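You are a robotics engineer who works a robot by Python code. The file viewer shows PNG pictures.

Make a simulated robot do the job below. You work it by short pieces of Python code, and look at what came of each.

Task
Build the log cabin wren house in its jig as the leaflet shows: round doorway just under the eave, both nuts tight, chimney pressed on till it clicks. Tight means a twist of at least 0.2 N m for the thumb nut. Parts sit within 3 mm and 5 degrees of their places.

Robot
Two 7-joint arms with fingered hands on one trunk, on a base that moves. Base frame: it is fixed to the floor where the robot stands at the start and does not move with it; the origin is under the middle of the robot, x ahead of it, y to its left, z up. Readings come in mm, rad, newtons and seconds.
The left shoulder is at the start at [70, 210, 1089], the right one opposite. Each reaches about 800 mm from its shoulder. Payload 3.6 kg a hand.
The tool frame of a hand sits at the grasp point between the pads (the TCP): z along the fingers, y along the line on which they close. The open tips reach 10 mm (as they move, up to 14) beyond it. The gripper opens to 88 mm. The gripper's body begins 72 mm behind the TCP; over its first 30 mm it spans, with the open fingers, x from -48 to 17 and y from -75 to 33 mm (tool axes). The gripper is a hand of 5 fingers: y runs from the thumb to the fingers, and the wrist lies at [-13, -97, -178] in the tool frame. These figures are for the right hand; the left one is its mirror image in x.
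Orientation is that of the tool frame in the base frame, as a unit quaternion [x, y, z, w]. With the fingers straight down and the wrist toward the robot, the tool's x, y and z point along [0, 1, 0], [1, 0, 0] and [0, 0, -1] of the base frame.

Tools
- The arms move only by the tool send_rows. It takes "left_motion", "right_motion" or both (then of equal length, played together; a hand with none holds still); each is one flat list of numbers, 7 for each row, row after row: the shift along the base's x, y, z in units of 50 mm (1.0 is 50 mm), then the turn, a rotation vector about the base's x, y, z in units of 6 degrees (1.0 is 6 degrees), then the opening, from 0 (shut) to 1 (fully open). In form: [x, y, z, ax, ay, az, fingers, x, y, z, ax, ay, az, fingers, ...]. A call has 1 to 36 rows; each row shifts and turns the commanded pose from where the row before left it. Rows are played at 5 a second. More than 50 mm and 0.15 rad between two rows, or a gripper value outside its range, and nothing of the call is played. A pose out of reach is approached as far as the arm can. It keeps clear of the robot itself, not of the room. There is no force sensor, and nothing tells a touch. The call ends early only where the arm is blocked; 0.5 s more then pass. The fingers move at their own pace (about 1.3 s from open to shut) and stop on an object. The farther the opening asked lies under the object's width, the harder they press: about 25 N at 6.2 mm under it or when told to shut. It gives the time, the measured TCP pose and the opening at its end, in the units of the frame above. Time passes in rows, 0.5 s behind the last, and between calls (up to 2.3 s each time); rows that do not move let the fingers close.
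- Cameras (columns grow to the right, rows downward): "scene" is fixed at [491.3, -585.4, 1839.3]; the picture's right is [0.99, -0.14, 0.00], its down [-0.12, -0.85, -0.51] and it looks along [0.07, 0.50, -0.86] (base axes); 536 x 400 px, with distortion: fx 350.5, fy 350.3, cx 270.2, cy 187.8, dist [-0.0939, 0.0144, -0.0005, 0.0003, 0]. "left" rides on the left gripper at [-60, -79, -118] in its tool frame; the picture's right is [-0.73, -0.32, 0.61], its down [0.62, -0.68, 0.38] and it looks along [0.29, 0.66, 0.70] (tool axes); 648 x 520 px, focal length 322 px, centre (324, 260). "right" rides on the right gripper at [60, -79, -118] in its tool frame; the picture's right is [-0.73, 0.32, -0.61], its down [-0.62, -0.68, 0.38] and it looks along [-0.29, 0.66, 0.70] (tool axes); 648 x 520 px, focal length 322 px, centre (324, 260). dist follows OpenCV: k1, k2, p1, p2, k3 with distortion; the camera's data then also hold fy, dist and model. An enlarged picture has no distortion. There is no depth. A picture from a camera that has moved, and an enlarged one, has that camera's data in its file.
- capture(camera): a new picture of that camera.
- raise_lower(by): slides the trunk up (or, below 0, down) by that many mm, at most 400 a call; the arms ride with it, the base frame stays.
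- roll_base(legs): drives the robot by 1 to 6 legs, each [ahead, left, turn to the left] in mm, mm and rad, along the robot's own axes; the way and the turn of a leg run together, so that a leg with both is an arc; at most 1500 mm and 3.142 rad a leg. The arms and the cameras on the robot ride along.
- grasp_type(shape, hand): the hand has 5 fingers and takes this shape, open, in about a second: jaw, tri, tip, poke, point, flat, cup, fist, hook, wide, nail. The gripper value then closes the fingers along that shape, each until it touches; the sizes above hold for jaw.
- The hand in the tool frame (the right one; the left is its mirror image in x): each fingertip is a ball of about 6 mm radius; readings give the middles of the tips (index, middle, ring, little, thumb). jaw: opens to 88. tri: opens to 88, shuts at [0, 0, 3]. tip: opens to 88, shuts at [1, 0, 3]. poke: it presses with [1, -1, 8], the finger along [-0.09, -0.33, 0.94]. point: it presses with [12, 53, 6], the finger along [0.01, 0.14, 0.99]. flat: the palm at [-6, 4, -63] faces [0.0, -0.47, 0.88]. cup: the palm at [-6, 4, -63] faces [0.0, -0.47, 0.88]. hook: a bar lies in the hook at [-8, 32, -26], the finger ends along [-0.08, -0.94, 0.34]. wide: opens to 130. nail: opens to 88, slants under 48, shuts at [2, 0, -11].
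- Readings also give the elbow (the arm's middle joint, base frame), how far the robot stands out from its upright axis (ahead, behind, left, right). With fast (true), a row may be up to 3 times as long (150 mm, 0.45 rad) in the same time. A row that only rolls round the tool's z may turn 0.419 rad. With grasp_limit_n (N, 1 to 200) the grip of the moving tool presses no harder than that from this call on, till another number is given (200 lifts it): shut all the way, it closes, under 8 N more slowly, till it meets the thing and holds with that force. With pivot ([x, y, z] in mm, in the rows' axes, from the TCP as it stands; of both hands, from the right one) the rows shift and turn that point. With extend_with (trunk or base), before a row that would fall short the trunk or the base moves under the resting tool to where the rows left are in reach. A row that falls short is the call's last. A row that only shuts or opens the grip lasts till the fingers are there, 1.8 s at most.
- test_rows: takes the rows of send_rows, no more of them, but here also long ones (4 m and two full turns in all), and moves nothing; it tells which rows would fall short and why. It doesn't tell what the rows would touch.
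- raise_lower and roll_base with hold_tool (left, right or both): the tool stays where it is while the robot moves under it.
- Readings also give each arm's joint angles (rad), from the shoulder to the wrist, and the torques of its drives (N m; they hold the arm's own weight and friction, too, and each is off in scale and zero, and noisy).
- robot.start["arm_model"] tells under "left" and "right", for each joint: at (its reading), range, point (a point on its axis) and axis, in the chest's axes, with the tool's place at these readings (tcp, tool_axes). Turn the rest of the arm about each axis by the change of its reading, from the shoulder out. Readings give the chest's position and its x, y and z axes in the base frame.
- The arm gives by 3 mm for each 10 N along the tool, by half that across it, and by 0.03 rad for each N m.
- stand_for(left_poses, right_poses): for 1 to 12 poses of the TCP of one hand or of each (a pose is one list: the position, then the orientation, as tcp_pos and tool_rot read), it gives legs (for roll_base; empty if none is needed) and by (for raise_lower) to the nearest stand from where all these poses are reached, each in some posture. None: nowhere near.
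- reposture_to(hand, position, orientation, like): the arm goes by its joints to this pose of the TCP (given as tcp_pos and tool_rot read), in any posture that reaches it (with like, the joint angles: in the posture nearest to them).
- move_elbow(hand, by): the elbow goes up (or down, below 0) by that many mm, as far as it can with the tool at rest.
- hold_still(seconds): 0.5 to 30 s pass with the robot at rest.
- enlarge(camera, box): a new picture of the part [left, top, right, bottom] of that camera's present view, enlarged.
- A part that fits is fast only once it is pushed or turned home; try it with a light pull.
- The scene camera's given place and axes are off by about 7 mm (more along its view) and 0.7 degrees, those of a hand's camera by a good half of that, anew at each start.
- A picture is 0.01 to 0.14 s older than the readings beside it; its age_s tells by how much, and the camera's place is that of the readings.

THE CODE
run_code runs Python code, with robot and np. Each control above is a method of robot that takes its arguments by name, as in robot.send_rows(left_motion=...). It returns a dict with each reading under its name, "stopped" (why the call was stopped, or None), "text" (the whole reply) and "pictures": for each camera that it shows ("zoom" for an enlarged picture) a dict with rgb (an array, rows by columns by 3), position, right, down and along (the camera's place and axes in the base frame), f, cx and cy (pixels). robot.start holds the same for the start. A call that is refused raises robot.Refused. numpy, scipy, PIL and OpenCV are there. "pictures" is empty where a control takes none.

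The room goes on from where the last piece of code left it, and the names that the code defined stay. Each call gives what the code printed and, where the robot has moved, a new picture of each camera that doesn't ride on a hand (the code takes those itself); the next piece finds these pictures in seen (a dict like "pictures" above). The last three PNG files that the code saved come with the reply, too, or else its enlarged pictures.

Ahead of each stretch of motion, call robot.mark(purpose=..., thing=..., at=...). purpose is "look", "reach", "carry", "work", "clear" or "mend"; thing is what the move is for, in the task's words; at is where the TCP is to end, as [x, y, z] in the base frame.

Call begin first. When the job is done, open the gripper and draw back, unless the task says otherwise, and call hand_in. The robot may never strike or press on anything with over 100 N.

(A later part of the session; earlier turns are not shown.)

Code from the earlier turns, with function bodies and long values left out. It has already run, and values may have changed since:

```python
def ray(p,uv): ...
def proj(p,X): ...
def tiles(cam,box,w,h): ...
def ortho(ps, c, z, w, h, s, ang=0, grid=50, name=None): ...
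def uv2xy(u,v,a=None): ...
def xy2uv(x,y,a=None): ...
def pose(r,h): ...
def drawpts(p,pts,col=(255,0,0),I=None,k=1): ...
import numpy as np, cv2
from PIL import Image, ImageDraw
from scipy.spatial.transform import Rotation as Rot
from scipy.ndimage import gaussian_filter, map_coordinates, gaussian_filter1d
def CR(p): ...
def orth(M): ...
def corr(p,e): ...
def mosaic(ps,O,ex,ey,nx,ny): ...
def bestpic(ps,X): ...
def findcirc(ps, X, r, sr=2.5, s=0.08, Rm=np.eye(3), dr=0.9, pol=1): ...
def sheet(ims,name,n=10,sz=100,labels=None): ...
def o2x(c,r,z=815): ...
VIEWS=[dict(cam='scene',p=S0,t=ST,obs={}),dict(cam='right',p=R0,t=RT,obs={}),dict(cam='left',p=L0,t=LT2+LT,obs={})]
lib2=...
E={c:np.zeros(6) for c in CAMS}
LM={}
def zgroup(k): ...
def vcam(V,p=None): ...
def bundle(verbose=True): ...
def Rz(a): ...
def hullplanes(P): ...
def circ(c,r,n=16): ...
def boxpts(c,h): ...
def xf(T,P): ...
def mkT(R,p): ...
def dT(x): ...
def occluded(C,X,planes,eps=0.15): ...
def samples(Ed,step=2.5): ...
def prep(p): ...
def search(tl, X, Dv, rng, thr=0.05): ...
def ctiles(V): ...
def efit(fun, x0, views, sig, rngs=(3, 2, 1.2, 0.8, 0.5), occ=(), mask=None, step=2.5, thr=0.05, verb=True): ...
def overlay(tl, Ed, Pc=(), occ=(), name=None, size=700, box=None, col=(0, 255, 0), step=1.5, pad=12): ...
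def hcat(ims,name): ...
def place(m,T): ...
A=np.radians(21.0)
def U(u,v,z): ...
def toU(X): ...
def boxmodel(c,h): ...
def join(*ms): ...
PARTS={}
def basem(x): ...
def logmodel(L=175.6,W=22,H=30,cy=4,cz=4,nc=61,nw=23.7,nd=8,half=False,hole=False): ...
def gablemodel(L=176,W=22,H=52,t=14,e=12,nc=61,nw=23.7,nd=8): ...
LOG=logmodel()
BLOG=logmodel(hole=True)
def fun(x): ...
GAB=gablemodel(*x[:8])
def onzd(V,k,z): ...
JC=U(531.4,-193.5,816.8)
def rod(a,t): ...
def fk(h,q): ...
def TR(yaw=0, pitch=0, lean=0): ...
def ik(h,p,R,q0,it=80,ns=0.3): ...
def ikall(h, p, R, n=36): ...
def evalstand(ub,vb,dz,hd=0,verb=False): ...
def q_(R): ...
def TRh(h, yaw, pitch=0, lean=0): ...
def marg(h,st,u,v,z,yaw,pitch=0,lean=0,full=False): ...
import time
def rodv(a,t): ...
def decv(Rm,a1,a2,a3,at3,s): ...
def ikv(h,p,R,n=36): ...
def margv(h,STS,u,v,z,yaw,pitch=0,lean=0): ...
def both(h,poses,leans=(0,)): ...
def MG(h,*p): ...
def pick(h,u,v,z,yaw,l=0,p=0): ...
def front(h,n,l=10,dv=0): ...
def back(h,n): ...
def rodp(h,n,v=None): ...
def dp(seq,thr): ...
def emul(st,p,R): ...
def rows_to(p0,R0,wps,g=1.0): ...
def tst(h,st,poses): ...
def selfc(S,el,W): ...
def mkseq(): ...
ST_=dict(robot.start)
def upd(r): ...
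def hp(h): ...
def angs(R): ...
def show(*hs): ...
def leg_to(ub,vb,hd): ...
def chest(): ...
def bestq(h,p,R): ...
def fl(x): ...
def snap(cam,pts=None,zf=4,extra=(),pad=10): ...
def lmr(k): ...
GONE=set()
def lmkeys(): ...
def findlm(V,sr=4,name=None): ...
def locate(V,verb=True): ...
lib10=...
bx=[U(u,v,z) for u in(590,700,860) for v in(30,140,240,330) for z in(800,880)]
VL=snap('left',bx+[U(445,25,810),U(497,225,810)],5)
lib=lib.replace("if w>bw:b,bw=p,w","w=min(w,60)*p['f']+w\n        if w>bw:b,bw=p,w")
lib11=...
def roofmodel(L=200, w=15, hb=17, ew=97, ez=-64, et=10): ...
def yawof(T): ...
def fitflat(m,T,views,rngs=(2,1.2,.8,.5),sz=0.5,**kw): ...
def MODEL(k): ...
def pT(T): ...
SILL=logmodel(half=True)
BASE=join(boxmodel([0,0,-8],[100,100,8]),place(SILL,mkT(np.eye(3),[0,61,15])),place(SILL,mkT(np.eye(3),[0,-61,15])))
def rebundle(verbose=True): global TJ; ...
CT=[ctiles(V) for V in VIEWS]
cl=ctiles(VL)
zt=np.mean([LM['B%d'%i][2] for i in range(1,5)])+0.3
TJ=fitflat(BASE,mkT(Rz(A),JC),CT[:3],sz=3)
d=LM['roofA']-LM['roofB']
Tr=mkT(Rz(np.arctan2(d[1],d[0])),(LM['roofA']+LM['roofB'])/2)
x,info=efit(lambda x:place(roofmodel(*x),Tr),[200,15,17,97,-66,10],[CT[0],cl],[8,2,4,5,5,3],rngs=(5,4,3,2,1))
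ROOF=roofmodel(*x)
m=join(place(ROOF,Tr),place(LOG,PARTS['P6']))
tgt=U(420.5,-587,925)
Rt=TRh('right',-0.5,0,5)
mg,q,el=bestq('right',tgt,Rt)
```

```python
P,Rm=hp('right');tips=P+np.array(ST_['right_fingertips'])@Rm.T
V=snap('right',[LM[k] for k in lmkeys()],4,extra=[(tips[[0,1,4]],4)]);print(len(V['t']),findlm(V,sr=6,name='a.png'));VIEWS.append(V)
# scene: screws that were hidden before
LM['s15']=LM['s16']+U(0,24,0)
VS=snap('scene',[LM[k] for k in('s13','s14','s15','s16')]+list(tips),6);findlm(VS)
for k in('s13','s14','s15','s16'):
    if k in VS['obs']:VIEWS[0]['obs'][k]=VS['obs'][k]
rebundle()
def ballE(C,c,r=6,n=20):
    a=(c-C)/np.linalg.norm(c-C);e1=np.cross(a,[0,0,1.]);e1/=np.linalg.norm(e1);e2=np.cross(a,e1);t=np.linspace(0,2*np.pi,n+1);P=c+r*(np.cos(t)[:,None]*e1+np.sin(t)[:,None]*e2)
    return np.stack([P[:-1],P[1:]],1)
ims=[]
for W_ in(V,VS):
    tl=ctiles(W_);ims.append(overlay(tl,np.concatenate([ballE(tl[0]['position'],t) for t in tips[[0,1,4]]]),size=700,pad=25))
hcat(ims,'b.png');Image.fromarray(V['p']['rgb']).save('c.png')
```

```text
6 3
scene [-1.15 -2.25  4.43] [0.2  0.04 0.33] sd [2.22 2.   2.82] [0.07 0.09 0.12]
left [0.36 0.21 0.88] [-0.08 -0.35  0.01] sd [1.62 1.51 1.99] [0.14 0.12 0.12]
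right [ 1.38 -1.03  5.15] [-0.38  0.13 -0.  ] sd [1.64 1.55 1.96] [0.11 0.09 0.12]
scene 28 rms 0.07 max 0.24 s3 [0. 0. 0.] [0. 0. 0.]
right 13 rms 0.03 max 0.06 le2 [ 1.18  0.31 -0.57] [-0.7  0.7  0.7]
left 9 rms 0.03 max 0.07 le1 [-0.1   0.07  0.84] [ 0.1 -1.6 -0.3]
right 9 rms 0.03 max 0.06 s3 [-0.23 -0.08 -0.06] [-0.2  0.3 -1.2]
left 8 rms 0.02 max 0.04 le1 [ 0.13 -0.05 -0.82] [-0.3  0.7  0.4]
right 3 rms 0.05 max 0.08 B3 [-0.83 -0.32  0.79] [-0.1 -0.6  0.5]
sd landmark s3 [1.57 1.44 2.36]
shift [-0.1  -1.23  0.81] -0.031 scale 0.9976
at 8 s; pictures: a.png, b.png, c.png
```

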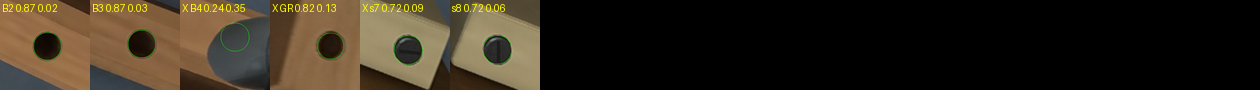

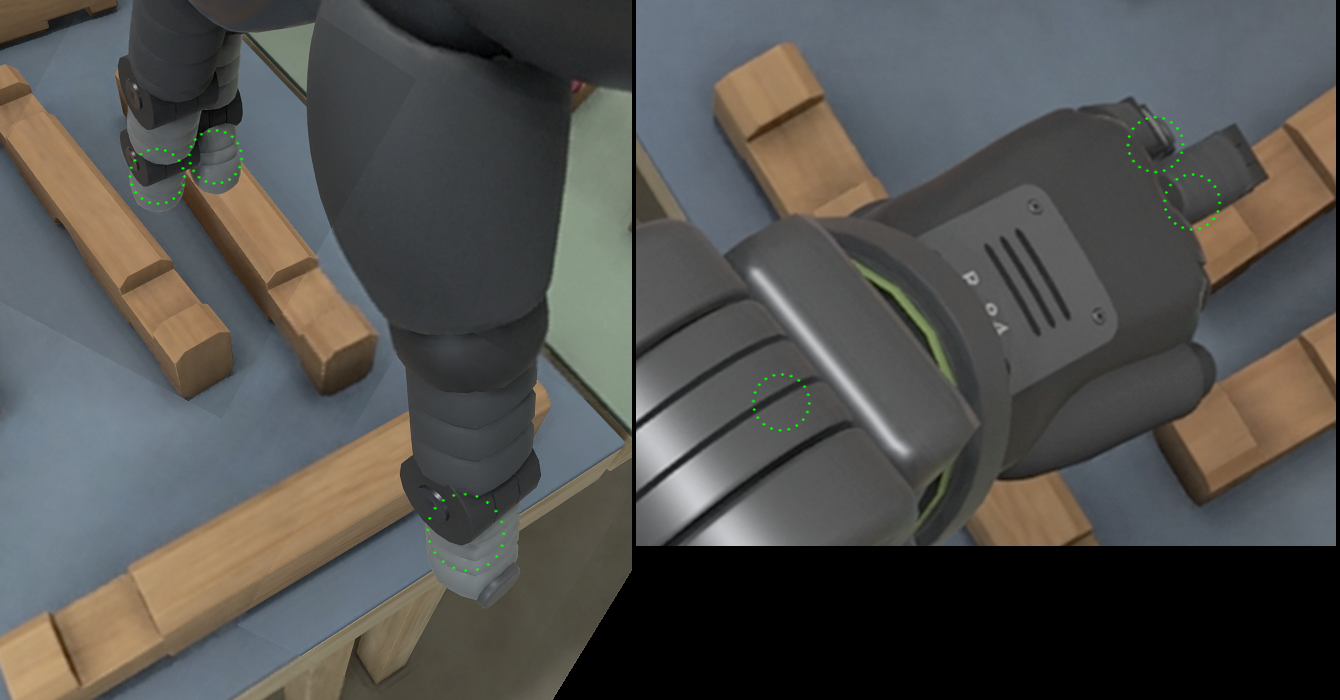

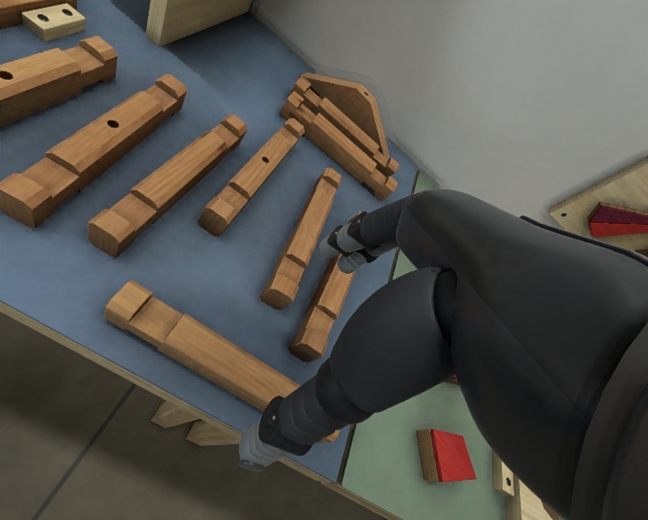

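```python
lib2=lib2.replace("        return dd if det else","        r.append(np.array([(np.linalg.norm(X[ki[a]]-X[ki[b]])-d)/0.12 for a,b,d in[('s5','s7',220),('s6','s8',220),('s9','s13',220),('s1','s3',130),('s5','s9',130),('s7','s13',130)]]))\n        return dd if det else")
_E,_LM=E,LM;exec(lib2);E,LM=_E,_LM;VN=np.array([.7,.7,.7,.0018,.0018,.0018])
rebundle()
lib12=r'''
def slerp(R0,R1,t): return Rot.from_rotvec(Rot.from_matrix(R1@R0.T).as_rotvec()*t).as_matrix()@R0
def traj(start,wps,vmax=42,acc=14,rnd=25):
    # start=(p,R,g); wps: (p,R,g[,v]) ; v = mm per row on the leg that ends there. returns poses per row
    P=[start[0]];Q=[Rot.from_matrix(start[1]).as_quat()];G=[start[2]];Vv=[vmax];p0,R0,g0=start[:3];K=300
    for w in wps:
        p,R,g=w[:3];v=w[3] if len(w)>3 else vmax;L=max(np.linalg.norm(p-p0),K*np.linalg.norm(Rot.from_matrix(R@R0.T).as_rotvec()));n=max(int(L/0.5),2)
        t=np.arange(1,n+1)/n;P+=list(p0+(p-p0)*t[:,None]);qs=(Rot.from_rotvec(Rot.from_matrix(R@R0.T).as_rotvec()*t[:,None])*Rot.from_matrix(R0)).as_quat()
        if qs[0]@Q[-1]<0:qs=-qs
        Q+=list(qs);G+=list(g0+(g-g0)*t);Vv+=[v]*n;p0,R0,g0=p,R,g
    P=np.array(P);Q=np.array(Q);G=np.array(G);Vv=np.array(Vv,float);N=len(P)
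    def sm(X):
        w=np.minimum(np.minimum(np.arange(N),np.arange(N)[::-1]),int(rnd/0.5));C=np.r_[np.zeros((1,X.shape[1])),np.cumsum(X,0)];i=np.arange(N)
        return (C[i+w+1]-C[i-w])/(2*w+1)[:,None]
    if rnd:P=sm(P);Q=sm(Q)
    Rs=Rot.from_quat(Q);ds=np.maximum(np.linalg.norm(np.diff(P,axis=0),axis=1),K*(Rs[1:]*Rs[:-1].inv()).magnitude())+1e-6
    v=Vv.copy();v[0]=v[-1]=0
    for i in range(1,N):v[i]=min(v[i],np.sqrt(v[i-1]**2+2*acc*ds[i-1]))
    for i in range(N-2,-1,-1):v[i]=min(v[i],np.sqrt(v[i+1]**2+2*acc*ds[i]))
    T=np.r_[0,np.cumsum(2*ds/(v[1:]+v[:-1]+1e-9))];n=max(1,int(np.ceil(T[-1])));s=np.interp(np.arange(1,n+1)/n*T[-1],T,np.arange(N));out=[]
    for x in s:
        i=min(int(x),N-2);f=x-i;out.append((P[i]*(1-f)+P[i+1]*f,Rot.from_quat(Q[i]*(1-f)+Q[i+1]*f).as_matrix(),float(G[i]*(1-f)+G[i+1]*f)))
    return out
def torows(start,tr):
    rows=[];p0,R0=start[:2]
    for p,R,g in tr:
        rows+=list((p-p0)/50)+list(np.degrees(Rot.from_matrix(R@R0.T).as_rotvec())/6)+[min(1,max(0,g))];p0,R0=p,R
    return fl(rows)
def play(test=False,delay={},**kw):
    trs={h:[CMD[h]]*delay.get(h,0)+list(kw.pop(h)) for h in('left','right') if h in kw};n=max(len(t) for t in trs.values())
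    for h in trs:trs[h]=trs[h]+[trs[h][-1]]*(n-len(trs[h]))
    if test:
        k=int(np.ceil(n/36));r=robot.test_rows(**{h+'_motion':torows(CMD[h],t[::-1][::k][::-1]) for h,t in trs.items()});tx=[l for l in r['text'].split('\n') if 'fingertips' not in l];print(n,'rows:',tx);return not any('fall short' in l and 'no row' not in l and 'none' not in l for l in tx)
    for a in range(0,n,36):
        r=upd(robot.send_rows(**{h+'_motion':torows(CMD[h],t[a:a+36]) for h,t in trs.items()},**kw))
        for h,t in trs.items():
            CMD[h]=t[a:a+36][-1];p,R=hp(h);e=p-CMD[h][0]
            print(h,n,'rows; err',toU(e).round(1),np.degrees(Rz(-A)@Rot.from_matrix(R@CMD[h][1].T).as_rotvec()).round(2),'gap',ST_[h+'_finger_gap'])
        extra=[k for k in r if k not in robot.start and k!='pictures']
        if extra:print({k:r[k] for k in extra})
        if r.get('stopped'):return r
    return r
def go(h,wps,**kw): return traj(CMD[h],wps,**kw)
def grip(h,g,n=1): return [(CMD[h][0],CMD[h][1],g)]*n
UP=np.array([0,0,1.])
def grasp_pose(h,k,yaw,off=0,depth=10,lean=0,pitch=0):
    # off: shift of the TCP toward the index side, along the part
    T=PARTS[k];ya=np.degrees(yawof(T)-A)+90;ya+=180*np.round((yaw-ya)/180);R=TRh(h,ya,pitch,lean);ix=TRh(h,ya)[:,0]*(1 if h=='right' else -1)
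    return T[:3,3]+ix*off-UP*depth,R
'''
exec(lib12)
CMD={'right':(tgt,Rt,1.0),'left':(*hp('left'),1.0)}
p,R=grasp_pose('right','P2',0,off=0,lean=5);print(toU(p),angs(R))
tr=go('right',[(p+UP*35,R,0.37),(p,R,0.37,15)])
play(test=True,right=tr)
robot.mark(purpose="reach",thing="plain log",at=fl(p))
r=play(right=tr);show('right');print(ST_['right_fingertips'])
```

```text
scene [-1.12 -2.08  3.59] [0.2  0.04 0.34] sd [2.15 1.79 2.  ] [0.07 0.09 0.12]
left [0.25 0.26 0.93] [-0.09 -0.35  0.02] sd [1.58 1.48 1.99] [0.13 0.12 0.12]
right [ 1.54 -0.77  5.2 ] [-0.39  0.13 -0.  ] sd [1.59 1.44 1.95] [0.11 0.09 0.12]
scene 28 rms 0.07 max 0.25 s3 [0. 0. 0.] [0. 0. 0.]
right 13 rms 0.03 max 0.06 le2 [ 1.16  0.3  -0.6 ] [-0.7  0.6  0.7]
left 9 rms 0.03 max 0.07 le1 [-0.07  0.1   0.87] [ 0.  -1.6 -0.3]
right 9 rms 0.03 max 0.06 s3 [-0.17 -0.16 -0.12] [-0.1  0.3 -1.1]
left 8 rms 0.02 max 0.04 le1 [ 0.08 -0.08 -0.84] [-0.3  0.6  0.4]
right 3 rms 0.06 max 0.08 B3 [-0.85 -0.2   0.88] [-0.4 -0.6  0.4]
sd landmark s3 [1.48 1.43 2.05]
shift [ 0.06 -0.04 -0.54] -0.003 scale 1.0011
[ 420.20361885 -588.43002067  817.90730263] [-0.55512185  0.          5.        ]
7 rows: ['every row is in reach']
right 7 rows; err [ 0.4 -0.7 -0.9] [0.05 0.15 0.11] gap 31.9
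{"right joints allow a turn about the tool's z of": [0.873, -1.745]}
right [ 420.6 -589.2  817. ] [-0.44  0.15  5.05] gap 31.9 q [-0.7   0.85  0.4   1.97  0.96 -0.78  0.07]
t 10.8 base [  70.9 -160.4] -0.26 chest z 1217.6
[[6.9, 22.3, 4.0], [-6.8, 21.9, 2.6], [-20.8, -6.1, -46.1], [-30.5, -6.4, -52.1], [-0.1, -22.7, 2.1]]
at 11 s; pictures: scene
```

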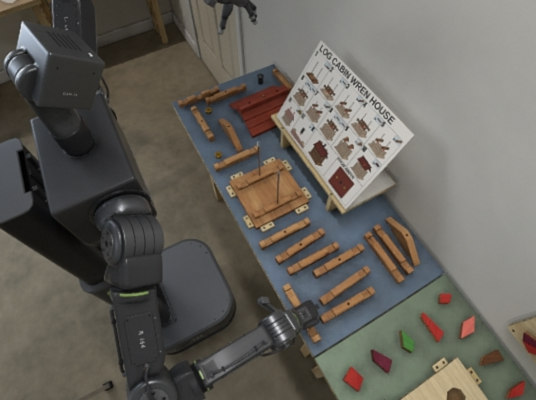

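```python
def mpts(m,T=None):
    ii,tt=samples(m[0],12);X=m[0][ii,0]+(m[0][ii,1]-m[0][ii,0])*tt[:,None];return X if T is None else xf(T,X)
V=snap('right',mpts(LOG,PARTS['P2']),2.2,extra=[([LM[k] for k in('B1','B2','B3','B4')],4)]);findlm(V);locate(V);tl=ctiles(V)
P,Rm=hp('right');tips=P+np.array(ST_['right_fingertips'])@Rm.T
e,pc=place(LOG,PARTS['P2'])
overlay(tl,np.concatenate([e]+[ballE(tl[0]['position'],t) for t in tips[[0,1,4]]]),pc,size=900,name='a.png');print(len(V['t']))
```

```text
no landmarks
5
at 11 s; pictures: a.png
```

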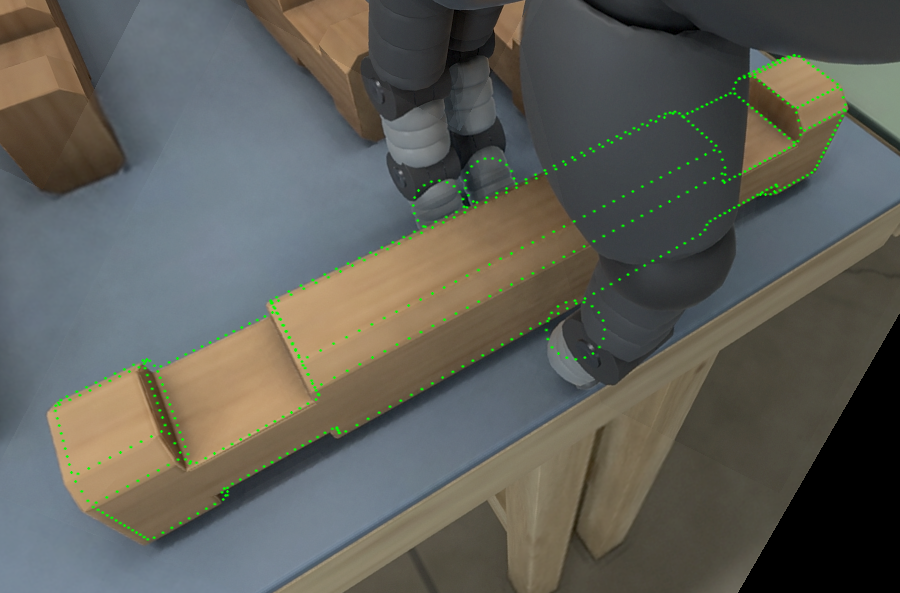

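```python
def slot(kind,n,T=None):
    # final pose of a part in the jig. kind F,K (front, back), L,R (rods)
    if kind in'FK':M=mkT(Rz(np.pi/2),[-61 if kind=='F' else 61,0,30+30*n])
    else:M=mkT(np.eye(3),[0,61 if kind=='L' else -61,45+30*n if n<3 else 105+51.4])
    return TJ@M
def near(Tt,Tn):
    # pick the half turn of Tt nearest to Tn
    F=mkT(Rz(np.pi),[0,0,0]);return Tt if Tt[:3,0]@Tn[:3,0]>0 else Tt@F
def cT(h): return mkT(CMD[h][1],CMD[h][0])
inv=np.linalg.inv
HELD={}
def tool_for(h,Tp,dz=0):
    T=Tp@inv(HELD[h][1]);return T[:3,3]+UP*dz,T[:3,:3]
h='right';HELD[h]=('P2',inv(cT(h))@PARTS['P2'])
Tt=near(slot('F',0),PARTS['P2']);p,R=tool_for(h,Tt,19);G=0.18
robot.mark(purpose="reach",thing="plain log",at=fl(CMD[h][0]))
r=play(right=grip(h,G));print(ST_['right_fingertips'])
p0=CMD[h][0]
tr=go(h,[(p0+UP*62,CMD[h][1],G),(p+U(-22,-40,25),R,G),(p+UP*20,R,G),(p,R,G,12)])
if play(test=True,right=tr):
    robot.mark(purpose="carry",thing="plain log",at=fl(p))
    r=play(right=tr);show('right');print(ST_['right_fingertips'])
```

```text
right 1 rows; err [ 0.2 -0.6 -0.5] [0.05 0.15 0.11] gap 16.0
{"right joints allow a turn about the tool's z of": [0.873, -1.745]}
[[6.7, 12.9, 4.0], [-6.4, 13.9, 3.6], [-21.3, -5.9, -51.0], [-29.7, -6.7, -55.8], [0.7, -15.8, 2.4]]
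15 rows: ['every row is in reach']
right 15 rows; err [-0.  -0.7  1.3] [ 0.09 -0.11 -0.  ] gap 17.2
{"right joints allow a turn about the tool's z of": [1.047, -6.283]}
right [ 471.4 -195.1  855.8] [-0.13 -0.11  5.09] gap 17.2 q [ 1.4   0.47 -2.09  2.17  0.41 -1.36  2.08]
t 17.2 base [  70.9 -160.4] -0.26 chest z 1219.2
[[6.7, 12.9, 4.0], [-7.2, 14.1, 2.8], [-20.3, -3.6, -54.5], [-31.0, -4.8, -58.6], [-0.1, -16.7, 2.8]]
at 17 s; pictures: scene
```

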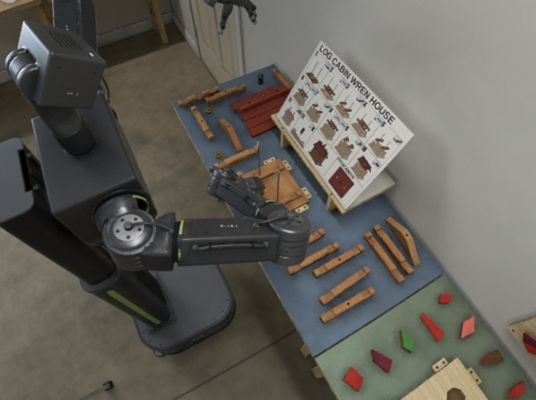

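```python
Tg=cT(h)@HELD[h][1]
V=snap('right',np.r_[mpts(LOG,Tg),mpts(BASE,TJ)],2.2);print(len(V['t']),findlm(V,name='b.png'));locate(V);tl=ctiles(V)
m=join(place(LOG,Tg),place(BASE,TJ))
overlay(tl,*m,size=1200,name='a.png');Image.fromarray(V['p']['rgb']).save('c.png')
```

```text
6 5
right 5 lm, n [ 0.43 -0.38  1.04] [ 1.1  0.7 -1.1] res 0.6
at 17 s; pictures: b.png, a.png, c.png
```

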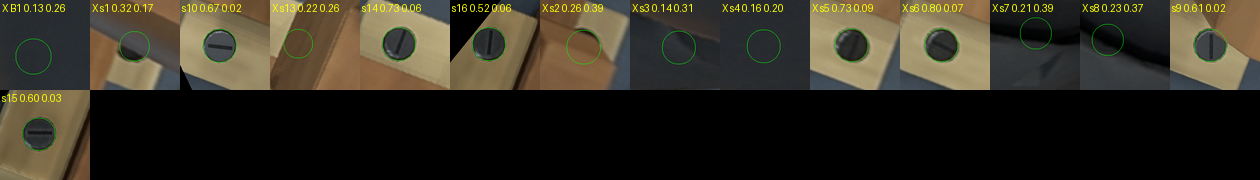

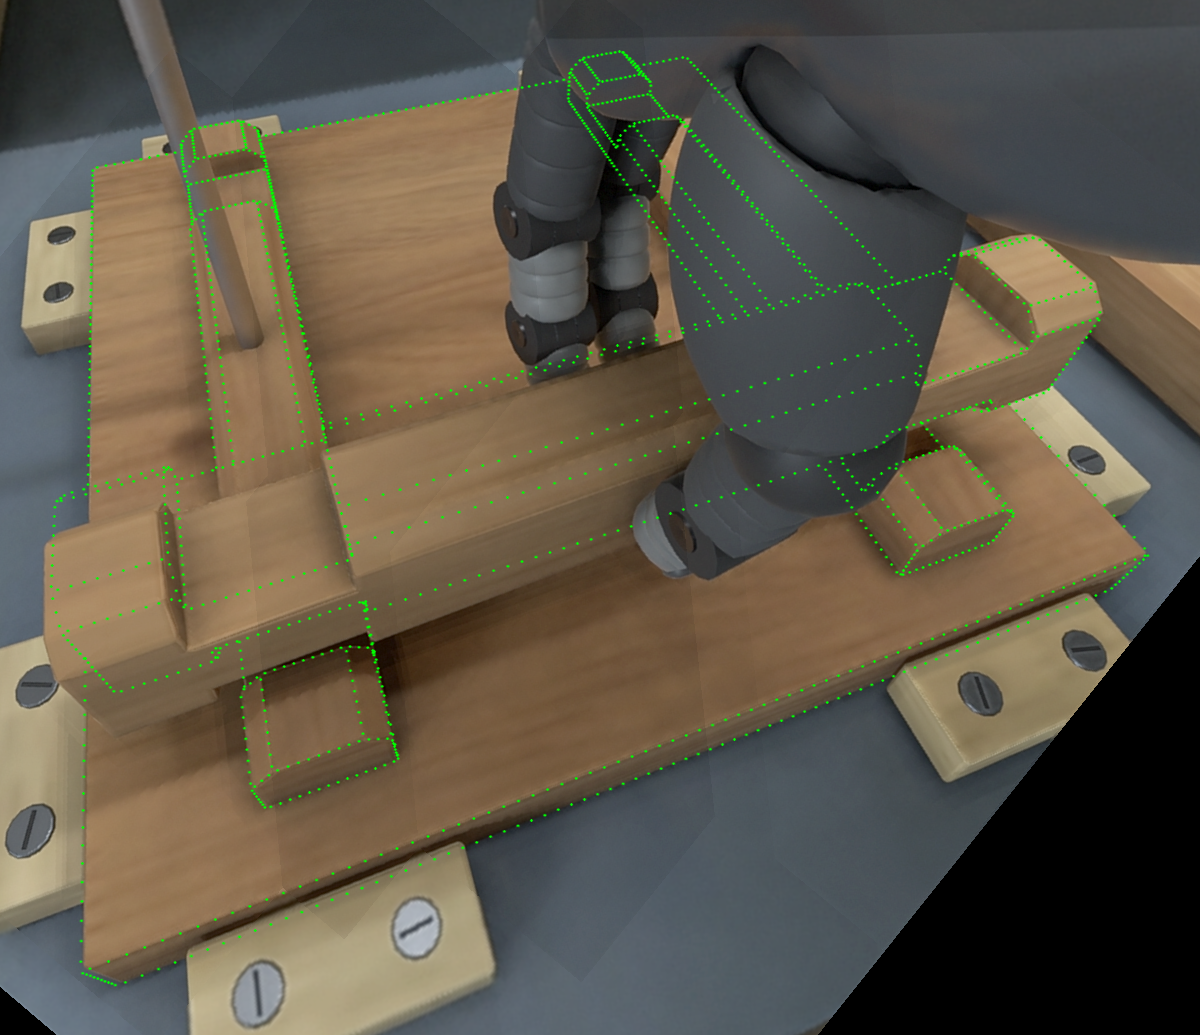

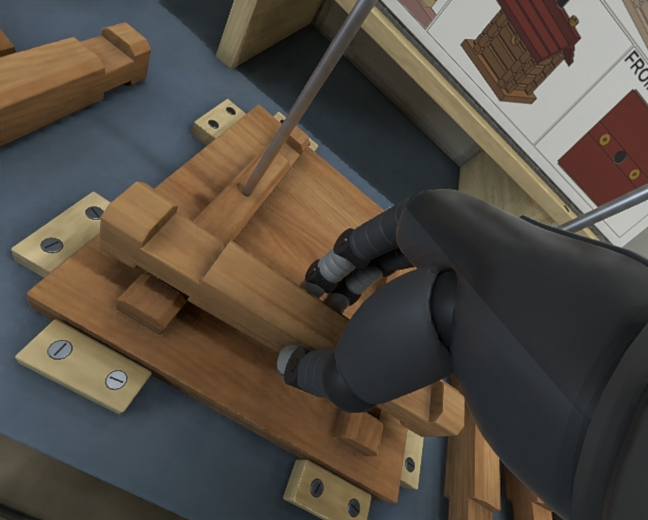

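```python
lib13=r'''
def search2(tl,X,Dv,rng,thr=0.05,colour=True):
    N=np.zeros((len(X),3));Sg=np.zeros(len(X));bw=np.zeros(len(X));bi=np.full(len(X),-1)
    for i,p in enumerate(tl):
        uv=proj(p,X);H,W=p['rgb'].shape[:2];w=np.minimum(np.minimum(uv[:,0],W-uv[:,0]),np.minimum(uv[:,1],H-uv[:,1]))-6
        w[(X-p['position'])@p['along']<=20]=-1;w=np.where(w>0,np.minimum(w,25)*p['f']+w,-1)
        m=w>bw;bw[m]=w[m];bi[m]=i
    PP=np.ones(len(X))
    for i,p in enumerate(tl):
        m=np.where(bi==i)[0]
        if not len(m):continue
        g=prep(p);uv=proj(p,X[m]);t=proj(p,X[m]+Dv[m]*0.5)-uv;tl_=np.linalg.norm(t,axis=1,keepdims=True);t/=tl_+1e-9;n=np.stack([-t[:,1],t[:,0]],1)
        pp=p['f']/((X[m]-p['position'])@p['along']);PP[m]=pp;ppm=np.median(pp);rp=np.maximum(rng*pp,1.8)[:,None];R_=min(np.ceil(rp.max()),70);o=np.arange(-R_-5,R_+5.1,0.5)
        al=np.linspace(-1,1,5)*np.clip(0.7*ppm,1.5,5)
        q=uv[:,None,None,:]+o[None,:,None,None]*n[:,None,None,:]+al[None,None,:,None]*t[:,None,None,:]-0.5
        pr=cv2.remap(g,q[...,0].reshape(len(m),-1).astype(np.float32),q[...,1].reshape(len(m),-1).astype(np.float32),cv2.INTER_LINEAR,borderMode=cv2.BORDER_REPLICATE).reshape(len(m),len(o),5,3).mean(2)
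        d=gaussian_filter1d(pr,1.6,axis=1,order=1,mode='nearest')*8
        dm=d.mean(2,keepdims=True);G=np.sqrt(dm[...,0]**2+2*((d-dm)**2).sum(2))
        pk=(G>=np.roll(G,1,1))&(G>np.roll(G,-1,1))&(abs(o)[None]<=np.minimum(rp,R_))
        if colour:
            ch=pr[...,0]-pr[...,2];a_,b_=np.roll(ch,7,1),np.roll(ch,-7,1);lo,hi=np.minimum(a_,b_),np.maximum(a_,b_)
            pk&=(hi>0.25)&((lo>0.17)|(lo<-0.17))
        sc=np.where(pk,np.sqrt(G)*np.exp(-0.7*(o/rp)**2),0);j=sc.argmax(1);r=np.arange(len(m));jj=np.clip(j,1,len(o)-2)
        a,b,c=G[r,jj-1],G[r,jj],G[r,jj+1];off=o[jj]+0.5*np.clip(0.5*(a-c)/(a-2*b+c-1e-9),-1,1)
        st=np.where((sc.max(1)>0)&(b>thr)&(tl_[:,0]>0.15*pp),b,0)
        e=uv+off[:,None]*n;nn=np.cross(ray(p,e),ray(p,e+t*3));N[m]=nn/np.linalg.norm(nn,axis=1,keepdims=True);Sg[m]=st
    return N,Sg,PP
_MC={}
def mprep(m):
    if id(m) not in _MC:
        ii,tt=samples(m[0],2.0);D=m[0][ii,1]-m[0][ii,0]
        _MC[id(m)]=(m,m[0][ii,0]+D*tt[:,None],D/(np.linalg.norm(D,axis=1,keepdims=True)+1e-9),[hullplanes(P) for P in m[1]])
    return _MC[id(m)][1:]
def xplanes(T,pl):
    out=[]
    for eq in pl:
        n=eq[:,:3]@T[:3,:3].T;out.append(np.c_[n,eq[:,3]-n@T[:3,3]])
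    return out
RODH=199.0;RODR=2.7
def rodsamples(C,T,z0=20):
    X=[];D=[]
    for s in(-1,1):
        b=xf(T,[0,61*s,0]);ax=T[:3,2];n=np.cross(ax,b-C);n/=np.linalg.norm(n)
        for z in np.arange(z0,RODH-3,4):
            r=RODR if z<RODH-25 else 3.0
            if RODH-25<=z<RODH-21:continue
            X+=[b+ax*z+n*r,b+ax*z-n*r];D+=[ax,ax]
    return np.array(X),np.array(D)
def jfit(bodies,views,rngs=(3,2,1.2,.8,.5),rods=True,verb=True):
    # bodies: dict name -> [model,T,sig6]; first must be 'base'. views: V dicts (V['n'] is updated)
    names=list(bodies);nb=len(names);nv=len(views);T0={k:bodies[k][1].copy() for k in names};x=np.zeros(6*nb)
    sig=np.concatenate([bodies[k][2] for k in names]+[VN if V['cam']!='scene' else np.array([.05]*3+[1e-4]*3) for V in views])
    for V in views:V.setdefault('n',np.zeros(6))
    def Ts(): return {k:mkT(Rot.from_rotvec(x[6*i+3:6*i+6]).as_matrix()@T0[k][:3,:3],T0[k][:3,3]+x[6*i:6*i+3]) for i,k in enumerate(names)}
    for rng in rngs:
        T=Ts();pls={k:xplanes(T[k],mprep(bodies[k][0])[2]) for k in names};pl=[e for k in names for e in pls[k]];Js=[];rs=[];ws=[];tags=[];sc=[]
        for vi,V in enumerate(views):
            tl=ctiles(V);C=tl[0]['position'];Rc=CR(tl[0]);Xs=[];Ds=[];bs=[]
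            for i,k in enumerate(names):
                X,D,_=mprep(bodies[k][0]);X=xf(T[k],X);v=~occluded(C,X,pls[k]);Xs.append(X[v]);Ds.append(D[v]@T[k][:3,:3].T);bs.append(np.full(v.sum(),i))
            X=np.concatenate(Xs);D=np.concatenate(Ds);b=np.concatenate(bs);v=~occluded(C,X,pl+handplanes());X,D,b=X[v],D[v],b[v]
            free=np.array([max(bodies[k][2][:3])>1.01 for k in names])[b];N=np.zeros((len(X),3));S=np.zeros(len(X));PP=np.ones(len(X));rg=np.where(free,rng,min(rng,2.0))
            for u_ in np.unique(rg):
                m=rg==u_;N[m],S[m],PP[m]=search2(tl,X[m],D[m],u_)
            if rods:
                X2,D2=rodsamples(C,T['base']);v=~occluded(C,X2,pl+handplanes());X2,D2=X2[v],D2[v]
                if len(X2):
                    N2,S2,P2=search2(tl,X2,D2,min(rng,1.2),colour=False);X=np.r_[X,X2];N=np.r_[N,N2];S=np.r_[S,S2];PP=np.r_[PP,P2];b=np.r_[b,np.zeros(len(X2),int)];rg=np.r_[rg,np.full(len(X2),min(rng,1.2))]
            g=S>0;X,N,S,PP,b,rg=X[g],N[g],S[g],PP[g],b[g],rg[g];w=np.minimum(S/0.25,1)**0.7/np.hypot(0.1,0.35/PP)*0.5
            for k,dc in V['obs'].items():
                if k in GONE:continue
                d=Rc@dc;e1=np.cross(d,UP);e1/=np.linalg.norm(e1)
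                for e_ in(e1,np.cross(d,e1)):X=np.r_[X,[LM[k]]];N=np.r_[N,[e_]];w=np.r_[w,1/0.15];b=np.r_[b,-1];rg=np.r_[rg,max(rng,1.5)]
            J=np.zeros((len(X),6*(nb+nv)))
            for i,k in enumerate(names):
                m=b==i;J[m,6*i:6*i+3]=N[m];J[m,6*i+3:6*i+6]=np.cross(X[m]-T[k][:3,3],N[m])
            o=6*(nb+vi);J[:,o:o+3]=-N@Rc;J[:,o+3:o+6]=-np.cross(X-C,N)@Rc
            Js.append(J);rs.append(((X-C)*N).sum(1));ws.append(w);tags.append(np.c_[b,np.full(len(b),vi)]);sc.append(np.maximum(rg*0.25,0.15))
        J=np.concatenate(Js);r=np.concatenate(rs);w0=np.concatenate(ws);tg=np.concatenate(tags);sc=np.concatenate(sc);xa=np.concatenate([x]+[V['n'] for V in views]);dx=np.zeros(len(xa))
        for it in range(10):
            w=w0/np.sqrt(1+((r+J@dx)/sc)**2);Jw=J*w[:,None];Hs=Jw.T@Jw+np.diag(1/sig**2);dx=np.linalg.solve(Hs,-Jw.T@(r*w)-xa/sig**2)
        x=x+dx[:6*nb]
        for vi,V in enumerate(views):V['n']=V['n']+dx[6*(nb+vi):6*(nb+vi+1)]
    T=Ts();r=r+J@dx;sd=np.sqrt(np.diag(np.linalg.inv(Hs)))
    for i,k in enumerate(names):
        bodies[k][1]=T[k]
        if verb and (verb is True or k in verb):
            print(' ',k,relJ(T[k],T['base']),'n',[(int(((tg[:,0]==i)&(tg[:,1]==vi)).sum()),round(float(np.median(abs(r[(tg[:,0]==i)&(tg[:,1]==vi)]))),2)) for vi in range(nv) if ((tg[:,0]==i)&(tg[:,1]==vi)).any()],'sd',sd[6*i:6*i+3].round(2))
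    return T
def relJ(T,B=None):
    M=inv(TJ if B is None else B)@T;a=Rot.from_matrix(M[:3,:3]).as_euler('ZYX',degrees=True)
    return '%s yaw %.2f tilt %.2f roll %.2f'%(M[:3,3].round(2),a[0],a[1],a[2])
def caps(a,b,r1,r2):
    o=np.array([[i,j,k] for i in(-1,0,1) for j in(-1,0,1) for k in(-1,0,1) if (i,j,k)!=(0,0,0)],float);o/=np.linalg.norm(o,axis=1,keepdims=True)
    return np.r_[np.array(a)+o*r1,np.array(b)+o*r2]
def handpieces(h):
    s=1 if h=='right' else -1;t=np.array(ST_[h+'_fingertips'],float);M=np.array([s,1,1.])
    th=t[4];kn=np.array([0,min(th[1]-17,-36),-28])
    return [caps(th,kn,7,9),caps(kn,M*[0,-38,-62],10,15),caps(t[0],t[0]+[0,14,-22],6,7),caps(t[1],t[1]+[0,14,-22],6,7),caps(t[0]+[0,14,-22],M*[8,16,-62],7,8),caps(t[1]+[0,14,-22],M*[-8,16,-62],7,8),
            np.r_[caps(M*[3,5,-72],M*[-33,5,-72],13,13),caps(M*[0,-45,-100],M*[-28,-45,-100],20,20)],caps(M*[-13,-55,-122],M*[-13,-97,-178],36,48)]
_HP={}
def handplanes():
    key=ST_['time_s']
    if key not in _HP:
        _HP.clear();_HP[key]=[e for h in('left','right') for e in xplanes(mkT(hp(h)[1],hp(h)[0]),[hullplanes(P) for P in handpieces(h)])]
    return _HP[key]
SB=np.array([.3,.3,.02,1e-5,1e-5,.002]);SP=np.array([.5,.5,.3,.003,.003,.006]);SH=np.array([3,3,3,.06,.06,.06])
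PLACED={}
def bodies_(held=None,Tg=None):
    B={'base':[BASE,TJ.copy(),SB]}
    for k in PLACED:B[k]=[MODEL(k),PLACED[k].copy(),SP]
    if held:B[held]=[MODEL(held),Tg,SH]
    return B
def ovl(V,B,focus=None,size=900,name=None,col=(0,255,0)):
    m=join(*[place(b[0],b[1]) for b in B.values()]);box=None if focus is None else xf(B[focus][1],B[focus][0][0].reshape(-1,3))
    return overlay(ctiles(V),*m,occ=handplanes(),size=size,name=name,box=box,col=col,step=2)
'''
exec(lib13)
t0=time.time()
B=bodies_('P2',Tg);jfit(B,[V],rngs=(7,6,5,4,3,2,1.2,.8,.5));print(time.time()-t0,V['n'].round(4))
ovl(V,B,'P2',1100,'a.png');print('target',relJ(Tt))
```

```text
base [ 0. -0.  0.] yaw -0.00 tilt 0.00 roll 0.00 n [(549, 0.1)] sd [0.08 0.09 0.02]
  P2 [-64.6    0.77  50.23] yaw 92.05 tilt 0.50 roll 0.17 n [(209, 0.1)] sd [0.22 0.13 0.35]
1.3361175060272217 [ 4.654e-01 -6.189e-01  9.896e-01  1.000e-04  4.000e-04 -1.400e-03]
target [-61.   0.  30.] yaw 90.00 tilt 0.00 roll 0.00
at 17 s; pictures: a.png
```

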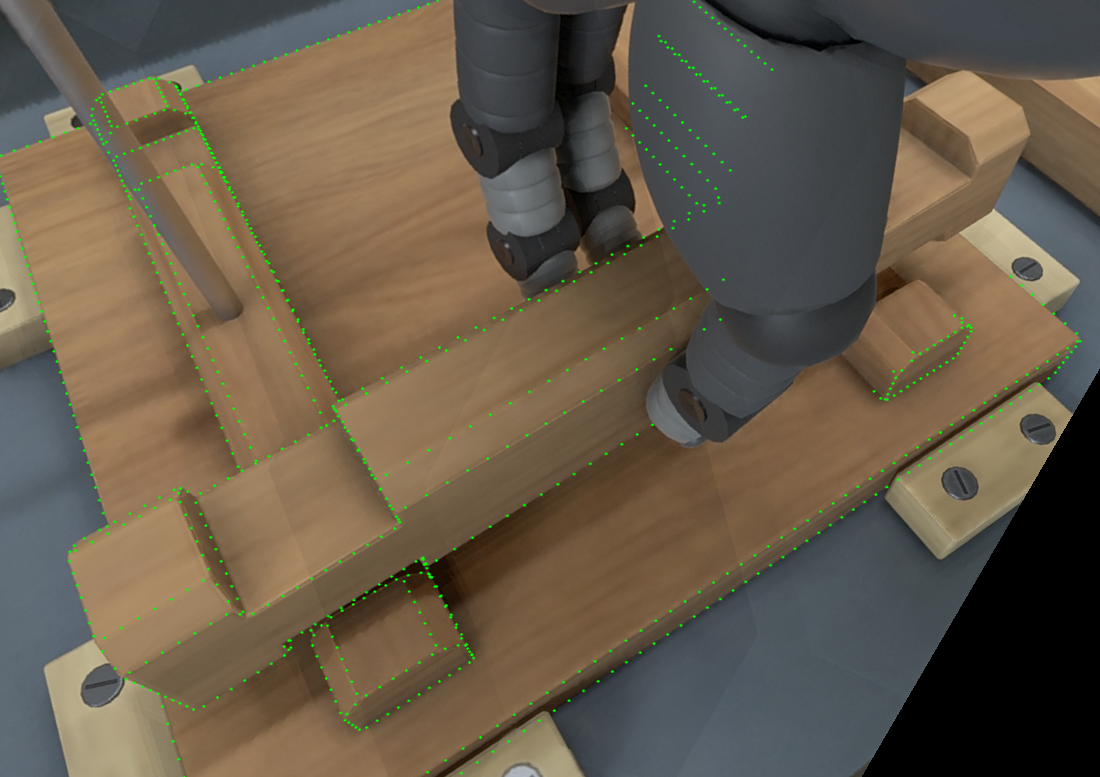

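```python
def handplanes(): return []
jfit(B,[V],rngs=(2,1.2,.8,.5))
VS=snap('scene',np.r_[mpts(LOG,B['P2'][1]),mpts(BASE,TJ)],6);print(len(VS['t']))
jfit(B,[V,VS],rngs=(2,1.2,.8,.5));print(V['n'].round(4),VS['n'].round(4))
hcat([ovl(V,B,'P2',900),ovl(VS,B,'P2',600)],'a.png')
```

```text
base [ 0. -0.  0.] yaw -0.00 tilt 0.00 roll 0.00 n [(604, 0.11)] sd [0.08 0.09 0.02]
  P2 [-64.41   0.77  49.95] yaw 92.18 tilt 0.30 roll 0.23 n [(301, 0.08)] sd [0.09 0.11 0.12]
3
  base [0. 0. 0.] yaw 0.00 tilt 0.00 roll 0.00 n [(603, 0.11), (665, 0.15)] sd [0.06 0.07 0.02]
  P2 [-64.49   0.76  50.05] yaw 92.20 tilt 0.25 roll 0.13 n [(303, 0.08), (33, 0.08)] sd [0.08 0.1  0.1 ]
[ 4.582e-01 -6.446e-01  1.016e+00  2.000e-04  4.000e-04 -1.500e-03] [-0.0167  0.0134 -0.0035 -0.0001 -0.     -0.    ]
at 17 s; pictures: a.png
```

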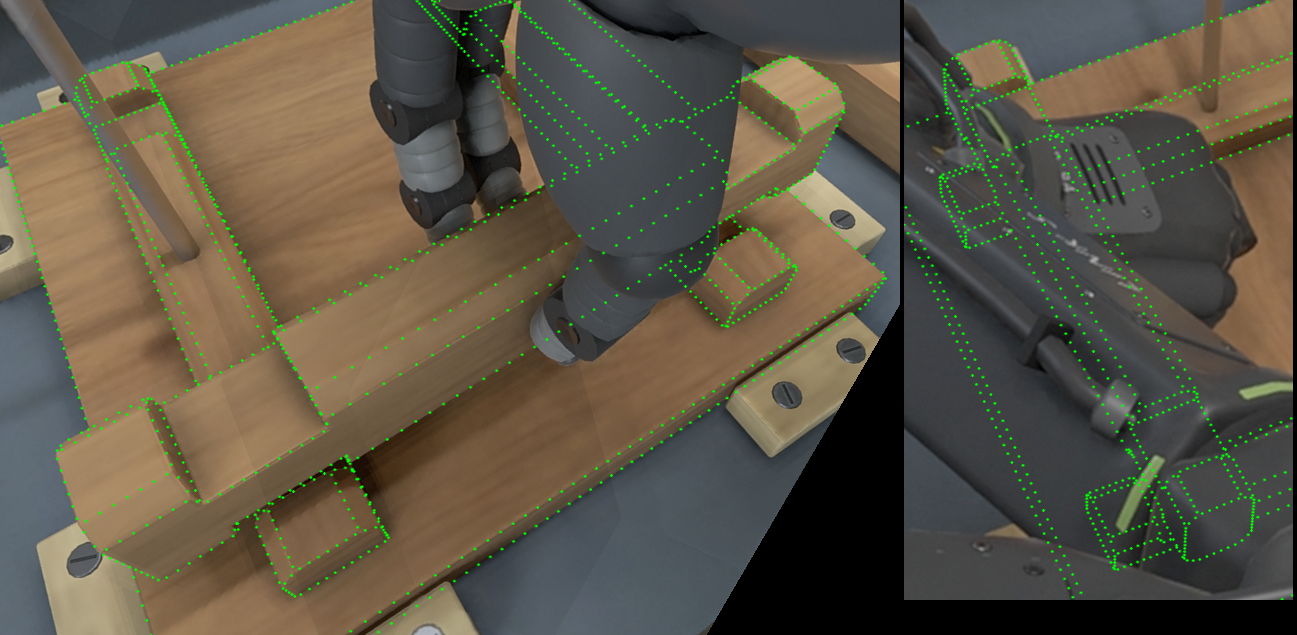

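```python
def measure(h,rngs=(2.5,2,1.2,.8,.5),scene=False,other=False,name=None,size=700,zf=2.2,Tg=None,lm=True):
    global TJ
    k=HELD[h][0]
    if Tg is None:Tg=cT(h)@HELD[h][1]
    B=bodies_(k,Tg);pts=np.r_[mpts(MODEL(k),Tg),mpts(BASE,TJ)]
    Vs=[snap(h,np.concatenate([pts]+[mpts(MODEL(j),PLACED[j]) for j in list(PLACED)[-2:]]),zf)]
    if other:Vs.append(snap('left' if h=='right' else 'right',pts,4))
    if scene:Vs.append(snap('scene',pts,6))
    for V in Vs:
        if V['cam']!='scene' and lm:
            findlm(V,sr=3);locate(V,False)
    jfit(B,Vs,rngs=rngs,verb=[k,'base']+list(PLACED)[-2:])
    print('  cam n',[(V['n'][:3].round(1),(V['n'][3:]*1e3).round(1),len(V['obs'])) for V in Vs if V['cam']!='scene'])
    HELD[h]=(k,inv(cT(h))@B[k][1])
    if name:hcat([ovl(V,B,k,size) for V in Vs],name)
    return B,Vs
HELD[h]=('P2',inv(cT(h))@B['P2'][1])
p,R=tool_for(h,Tt,9.5)
robot.mark(purpose="carry",thing="plain log",at=fl(p-UP*9.5))
r=play(right=go(h,[(p+UP*6,R,G,6),(p,R,G,6)],rnd=3))
B,Vs=measure(h,name='a.png')
```

```text
right 4 rows; err [ 0.6 -0.6  1. ] [-0.19  0.35  0.26] gap 16.5
{"right joints allow a turn about the tool's z of": [1.047, -6.283]}
  base [0. 0. 0.] yaw -0.00 tilt 0.00 roll 0.00 n [(599, 0.09)] sd [0.07 0.08 0.02]
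  P2 [-60.97  -0.29  39.03] yaw 90.48 tilt -1.21 roll 0.50 n [(306, 0.08)] sd [0.1  0.11 0.11]
  cam n [(array([-0.2, -1.2,  0.6]), array([-0.1,  0.5, -0.6]), 5)]
at 19 s; pictures: scene, a.png
```

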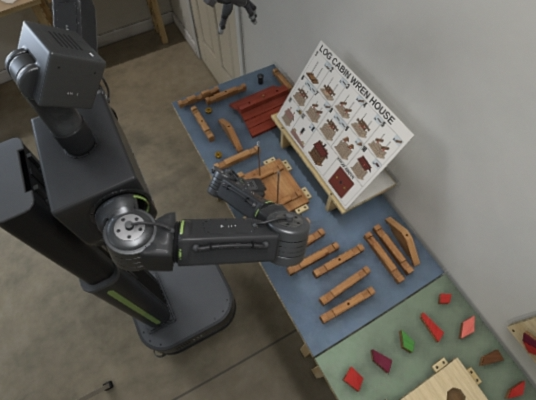

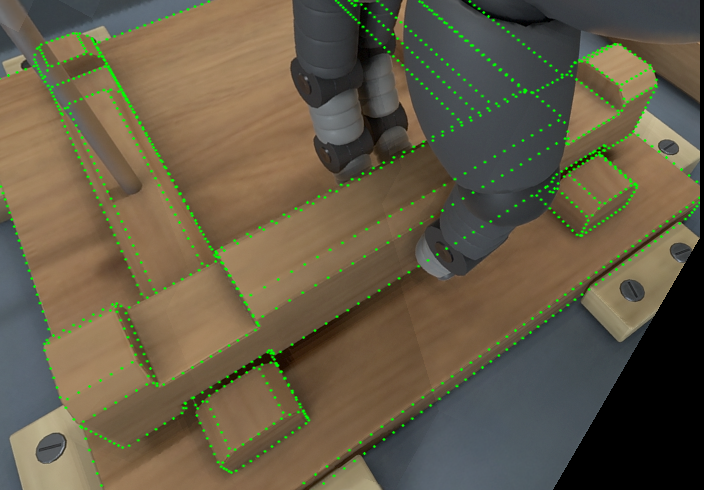

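```python
p,R=tool_for(h,Tt,-0.3)
r=play(right=go(h,[(p+UP*8,R,G,4),(p,R,G,4)],rnd=1))
B,Vs=measure(h,name='a.png')
```

```text
right 4 rows; err [0.5 1.1 0.8] [0.13 0.15 0.18] gap 17.2
{"right joints allow a turn about the tool's z of": [0.873, -6.283]}
  base [0. 0. 0.] yaw 0.00 tilt 0.00 roll -0.00 n [(622, 0.07)] sd [0.08 0.11 0.02]
  P2 [-60.78   0.43  30.74] yaw 89.90 tilt 0.02 roll 0.38 n [(270, 0.07)] sd [0.1  0.11 0.11]
  cam n [(array([0.6, 0.5, 0.2]), array([ 0.6, -0.3,  0.6]), 4)]
at 20 s; pictures: scene, a.png
```

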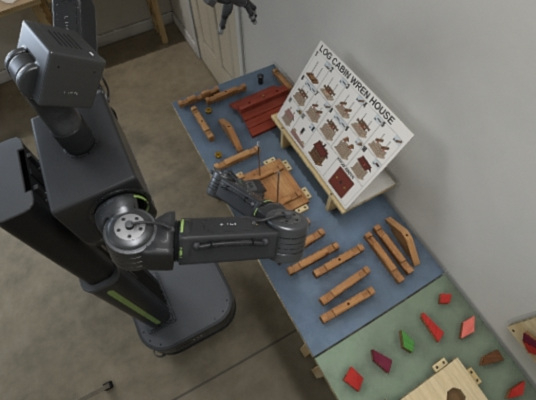

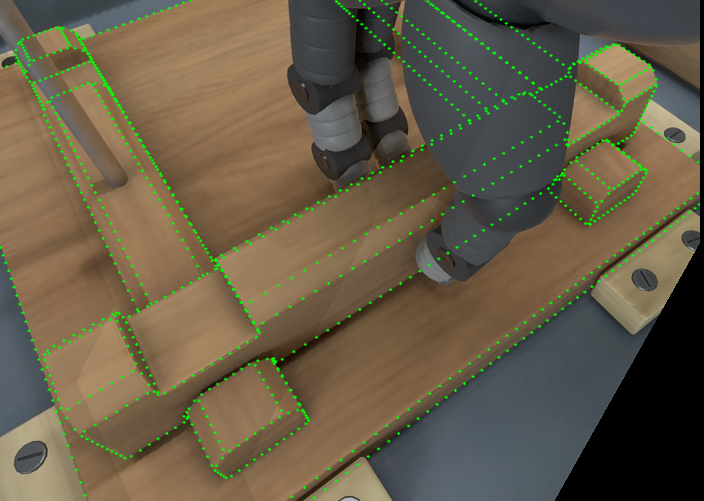

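```python
lib14=r'''
def chain(a,b,r1,r2,n=5): return [(*(np.array(a)*(1-t)+np.array(b)*t),r1*(1-t)+r2*t) for t in np.linspace(0,1,n)]
def handsph(h,g):
    w=44*g+6;S=[]
    for x in(7,-7):S+=chain((x,w,3),(x,max(w+8,w*.7+19),-18),6.5,7,4)+chain((x,max(w+8,w*.7+19),-18),(x,w*.5+22,-38),7,8,3)+chain((x,w*.5+22,-38),(x,18,-66),8,9,4)
    S+=chain((0,-w,3),(0,-max(w+8,w*.6+22),-14),8,8,3)+chain((0,-max(w+8,w*.6+22),-14),(2,-w*.3-26,-40),8,12,4)+chain((2,-w*.3-26,-40),(2,-25,-70),12,14,3)
    for x in(-22,-35):S+=chain((x,-6,-46),(x,14,-38),7,8,3)+chain((x,14,-38),(x,18,-66),8,9,3)
    for x in(2,-15,-32):S+=chain((x,14,-76),(x*.8-3,-38,-100),16,20,5)
    S+=[(-13,-54,-121,40),(-13,-75,-149,44),(-13,-97,-178,57)]+chain((22,-62,-115),(55,-82,-124),10,10,4)+[(64,-88,-128,21)]
    S=np.array(S,float)
    if h=='left':S[:,0]*=-1
    return S
def sdbox(P,c,hf,R=np.eye(3)):
    q=abs((P-c)@R)-hf;return np.linalg.norm(np.maximum(q,0),axis=1)+np.minimum(q.max(1),0)
def obstacles(skip=()):
    O={};RA=Rz(A)
    for s,n in((1,'rodL'),(-1,'rodR')):
        c=xf(TJ,[0,61*s,RODH/2]);O[n]=lambda P,c=c:np.hypot(np.linalg.norm(P[:,:2]-c[:2],axis=1),np.maximum(P[:,2]-c[2]-RODH/2,0))-3
    O['ledge']=lambda P:sdbox(P,U(770,-205,900),np.array([114,213,14]),RA)
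    Rl=RA@Rot.from_rotvec([0,np.radians(29.7),0]).as_matrix();O['leaflet']=lambda P:sdbox(P,U(748,-203,1041),np.array([5,210,154]),Rl)
    O['wall']=lambda P:885-P@U(1,0,0)
    O['table']=lambda P:sdbox(P,U(630,-500,780),np.array([240,850,18]),RA)
    O['base']=lambda P:sdbox(P,TJ[:3,3]-UP*8,np.array([100,100,8]),TJ[:3,:3])
    for D in(PARTS,PLACED):
        for k,T in D.items():
            if k in skip or (D is PARTS and (k in PLACED or k in GONE)):continue
            if k in('n1','n2'):O[k]=lambda P,T=T:sdbox(P,T[:3,3]-UP*7,np.array([11,11,7]))
            elif k=='chim':O[k]=lambda P,T=T:sdbox(P,T[:3,3]-UP*22,np.array([12,12,22]))
            elif k[0] in'rG':
                pl=xplanes(T,mprep(MODEL(k))[2]);O[k]=lambda P,pl=pl:np.min([(P@e[:,:3].T+e[:,3]).max(1) for e in pl],0)
            else:O[k]=lambda P,T=T:sdbox(P,T[:3,3]-UP*15,np.array([88,11,15]),T[:3,:3])
    return O
def check(h,tr,held=True,skip=(),lim=25,other=None):
    sk=list(skip)+([HELD[h][0]] if h in HELD else []);O=obstacles(sk);best={};pr=CMD[h];dense=[]
    for t in tr:
        dense+=[((pr[0]*(1-f)+t[0]*f),slerp(pr[1],t[1],f),pr[2]*(1-f)+t[2]*f) for f in(1/3,2/3,1)];pr=t
    o='left' if h=='right' else 'right'
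    for i,(p,R,g) in enumerate(dense):
        S=handsph(h,max(g,0.25) if h in HELD else g);sets=[('hand',S[:,:3]@R.T+p,S[:,3])]
        if held and h in HELD:
            X=mpts(MODEL(HELD[h][0]),mkT(R,p)@HELD[h][1]);sets.append(('part',X,np.zeros(len(X))))
        po=CMD[o] if other is None else other[min(i//3,len(other)-1)];So=handsph(o,po[2]);Po=So[:,:3]@po[1].T+po[0];ro=So[:,3]
        if o in HELD:
            X=mpts(MODEL(HELD[o][0]),mkT(po[1],po[0])@HELD[o][1]);Po=np.r_[Po,X];ro=np.r_[ro,np.zeros(len(X))]
        O['otherhand']=lambda P:(np.linalg.norm(P[:,None]-Po[None],axis=2)-ro).min(1)
        for nm,P,r in sets:
            for k,f in O.items():
                d=f(P)-r;j=d.argmin()
                if d[j]<best.get((nm,k),(1e9,))[0]:best[(nm,k)]=(d[j],i//3,j)
    print(h,'clear:',', '.join('%s-%s %.0f@%d%s'%(a,b,d,i,('#%d'%j if a=='hand' else '')) for (a,b),(d,i,j) in sorted(best.items(),key=lambda t:t[1][0]) if d<lim))
def release(h,B):
    k=HELD.pop(h)[0];PLACED[k]=B[k][1].copy();GONE.add(k)
'''
exec(lib14)
print(len(handsph('right',.3)))
PARTS['n1']=mkT(np.eye(3),U(445,27,812));PARTS['n2']=mkT(np.eye(3),U(499,226,812));PARTS['chim']=mkT(np.eye(3),U(760,283,842))
release(h,B)
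p0,R0,_=CMD[h]
p,R=grasp_pose(h,'P3',0,off=10,pitch=6);print(toU(p),angs(R))
GO=0.34
tr=grip(h,GO,2)+traj((p0,R0,GO),[(p0+UP*45,R0,GO,25),(U(452,-300,900),R0,GO),(U(500,-450,905),R,GO),(p+UP*75,R,GO),(p+UP*28,R,GO,15)])
check(h,tr,skip=['P2']);play(test=True,right=tr)
check(h,go(h,[(p+UP*28,R,GO),(p,R,GO)])[-4:],skip=['P2']) if 0 else None
```

```text
67
[ 727.28926218 -562.79210052  818.47532998] [-1.73585385e-01 -6.00000000e+00  2.48480834e-16]
right clear: hand-base 8@0#22, hand-P3 8@20#22, hand-P4 13@20#0, hand-rodR 25@5#14
21 rows: ['every row is in reach']
at 20 s; pictures: scene
```

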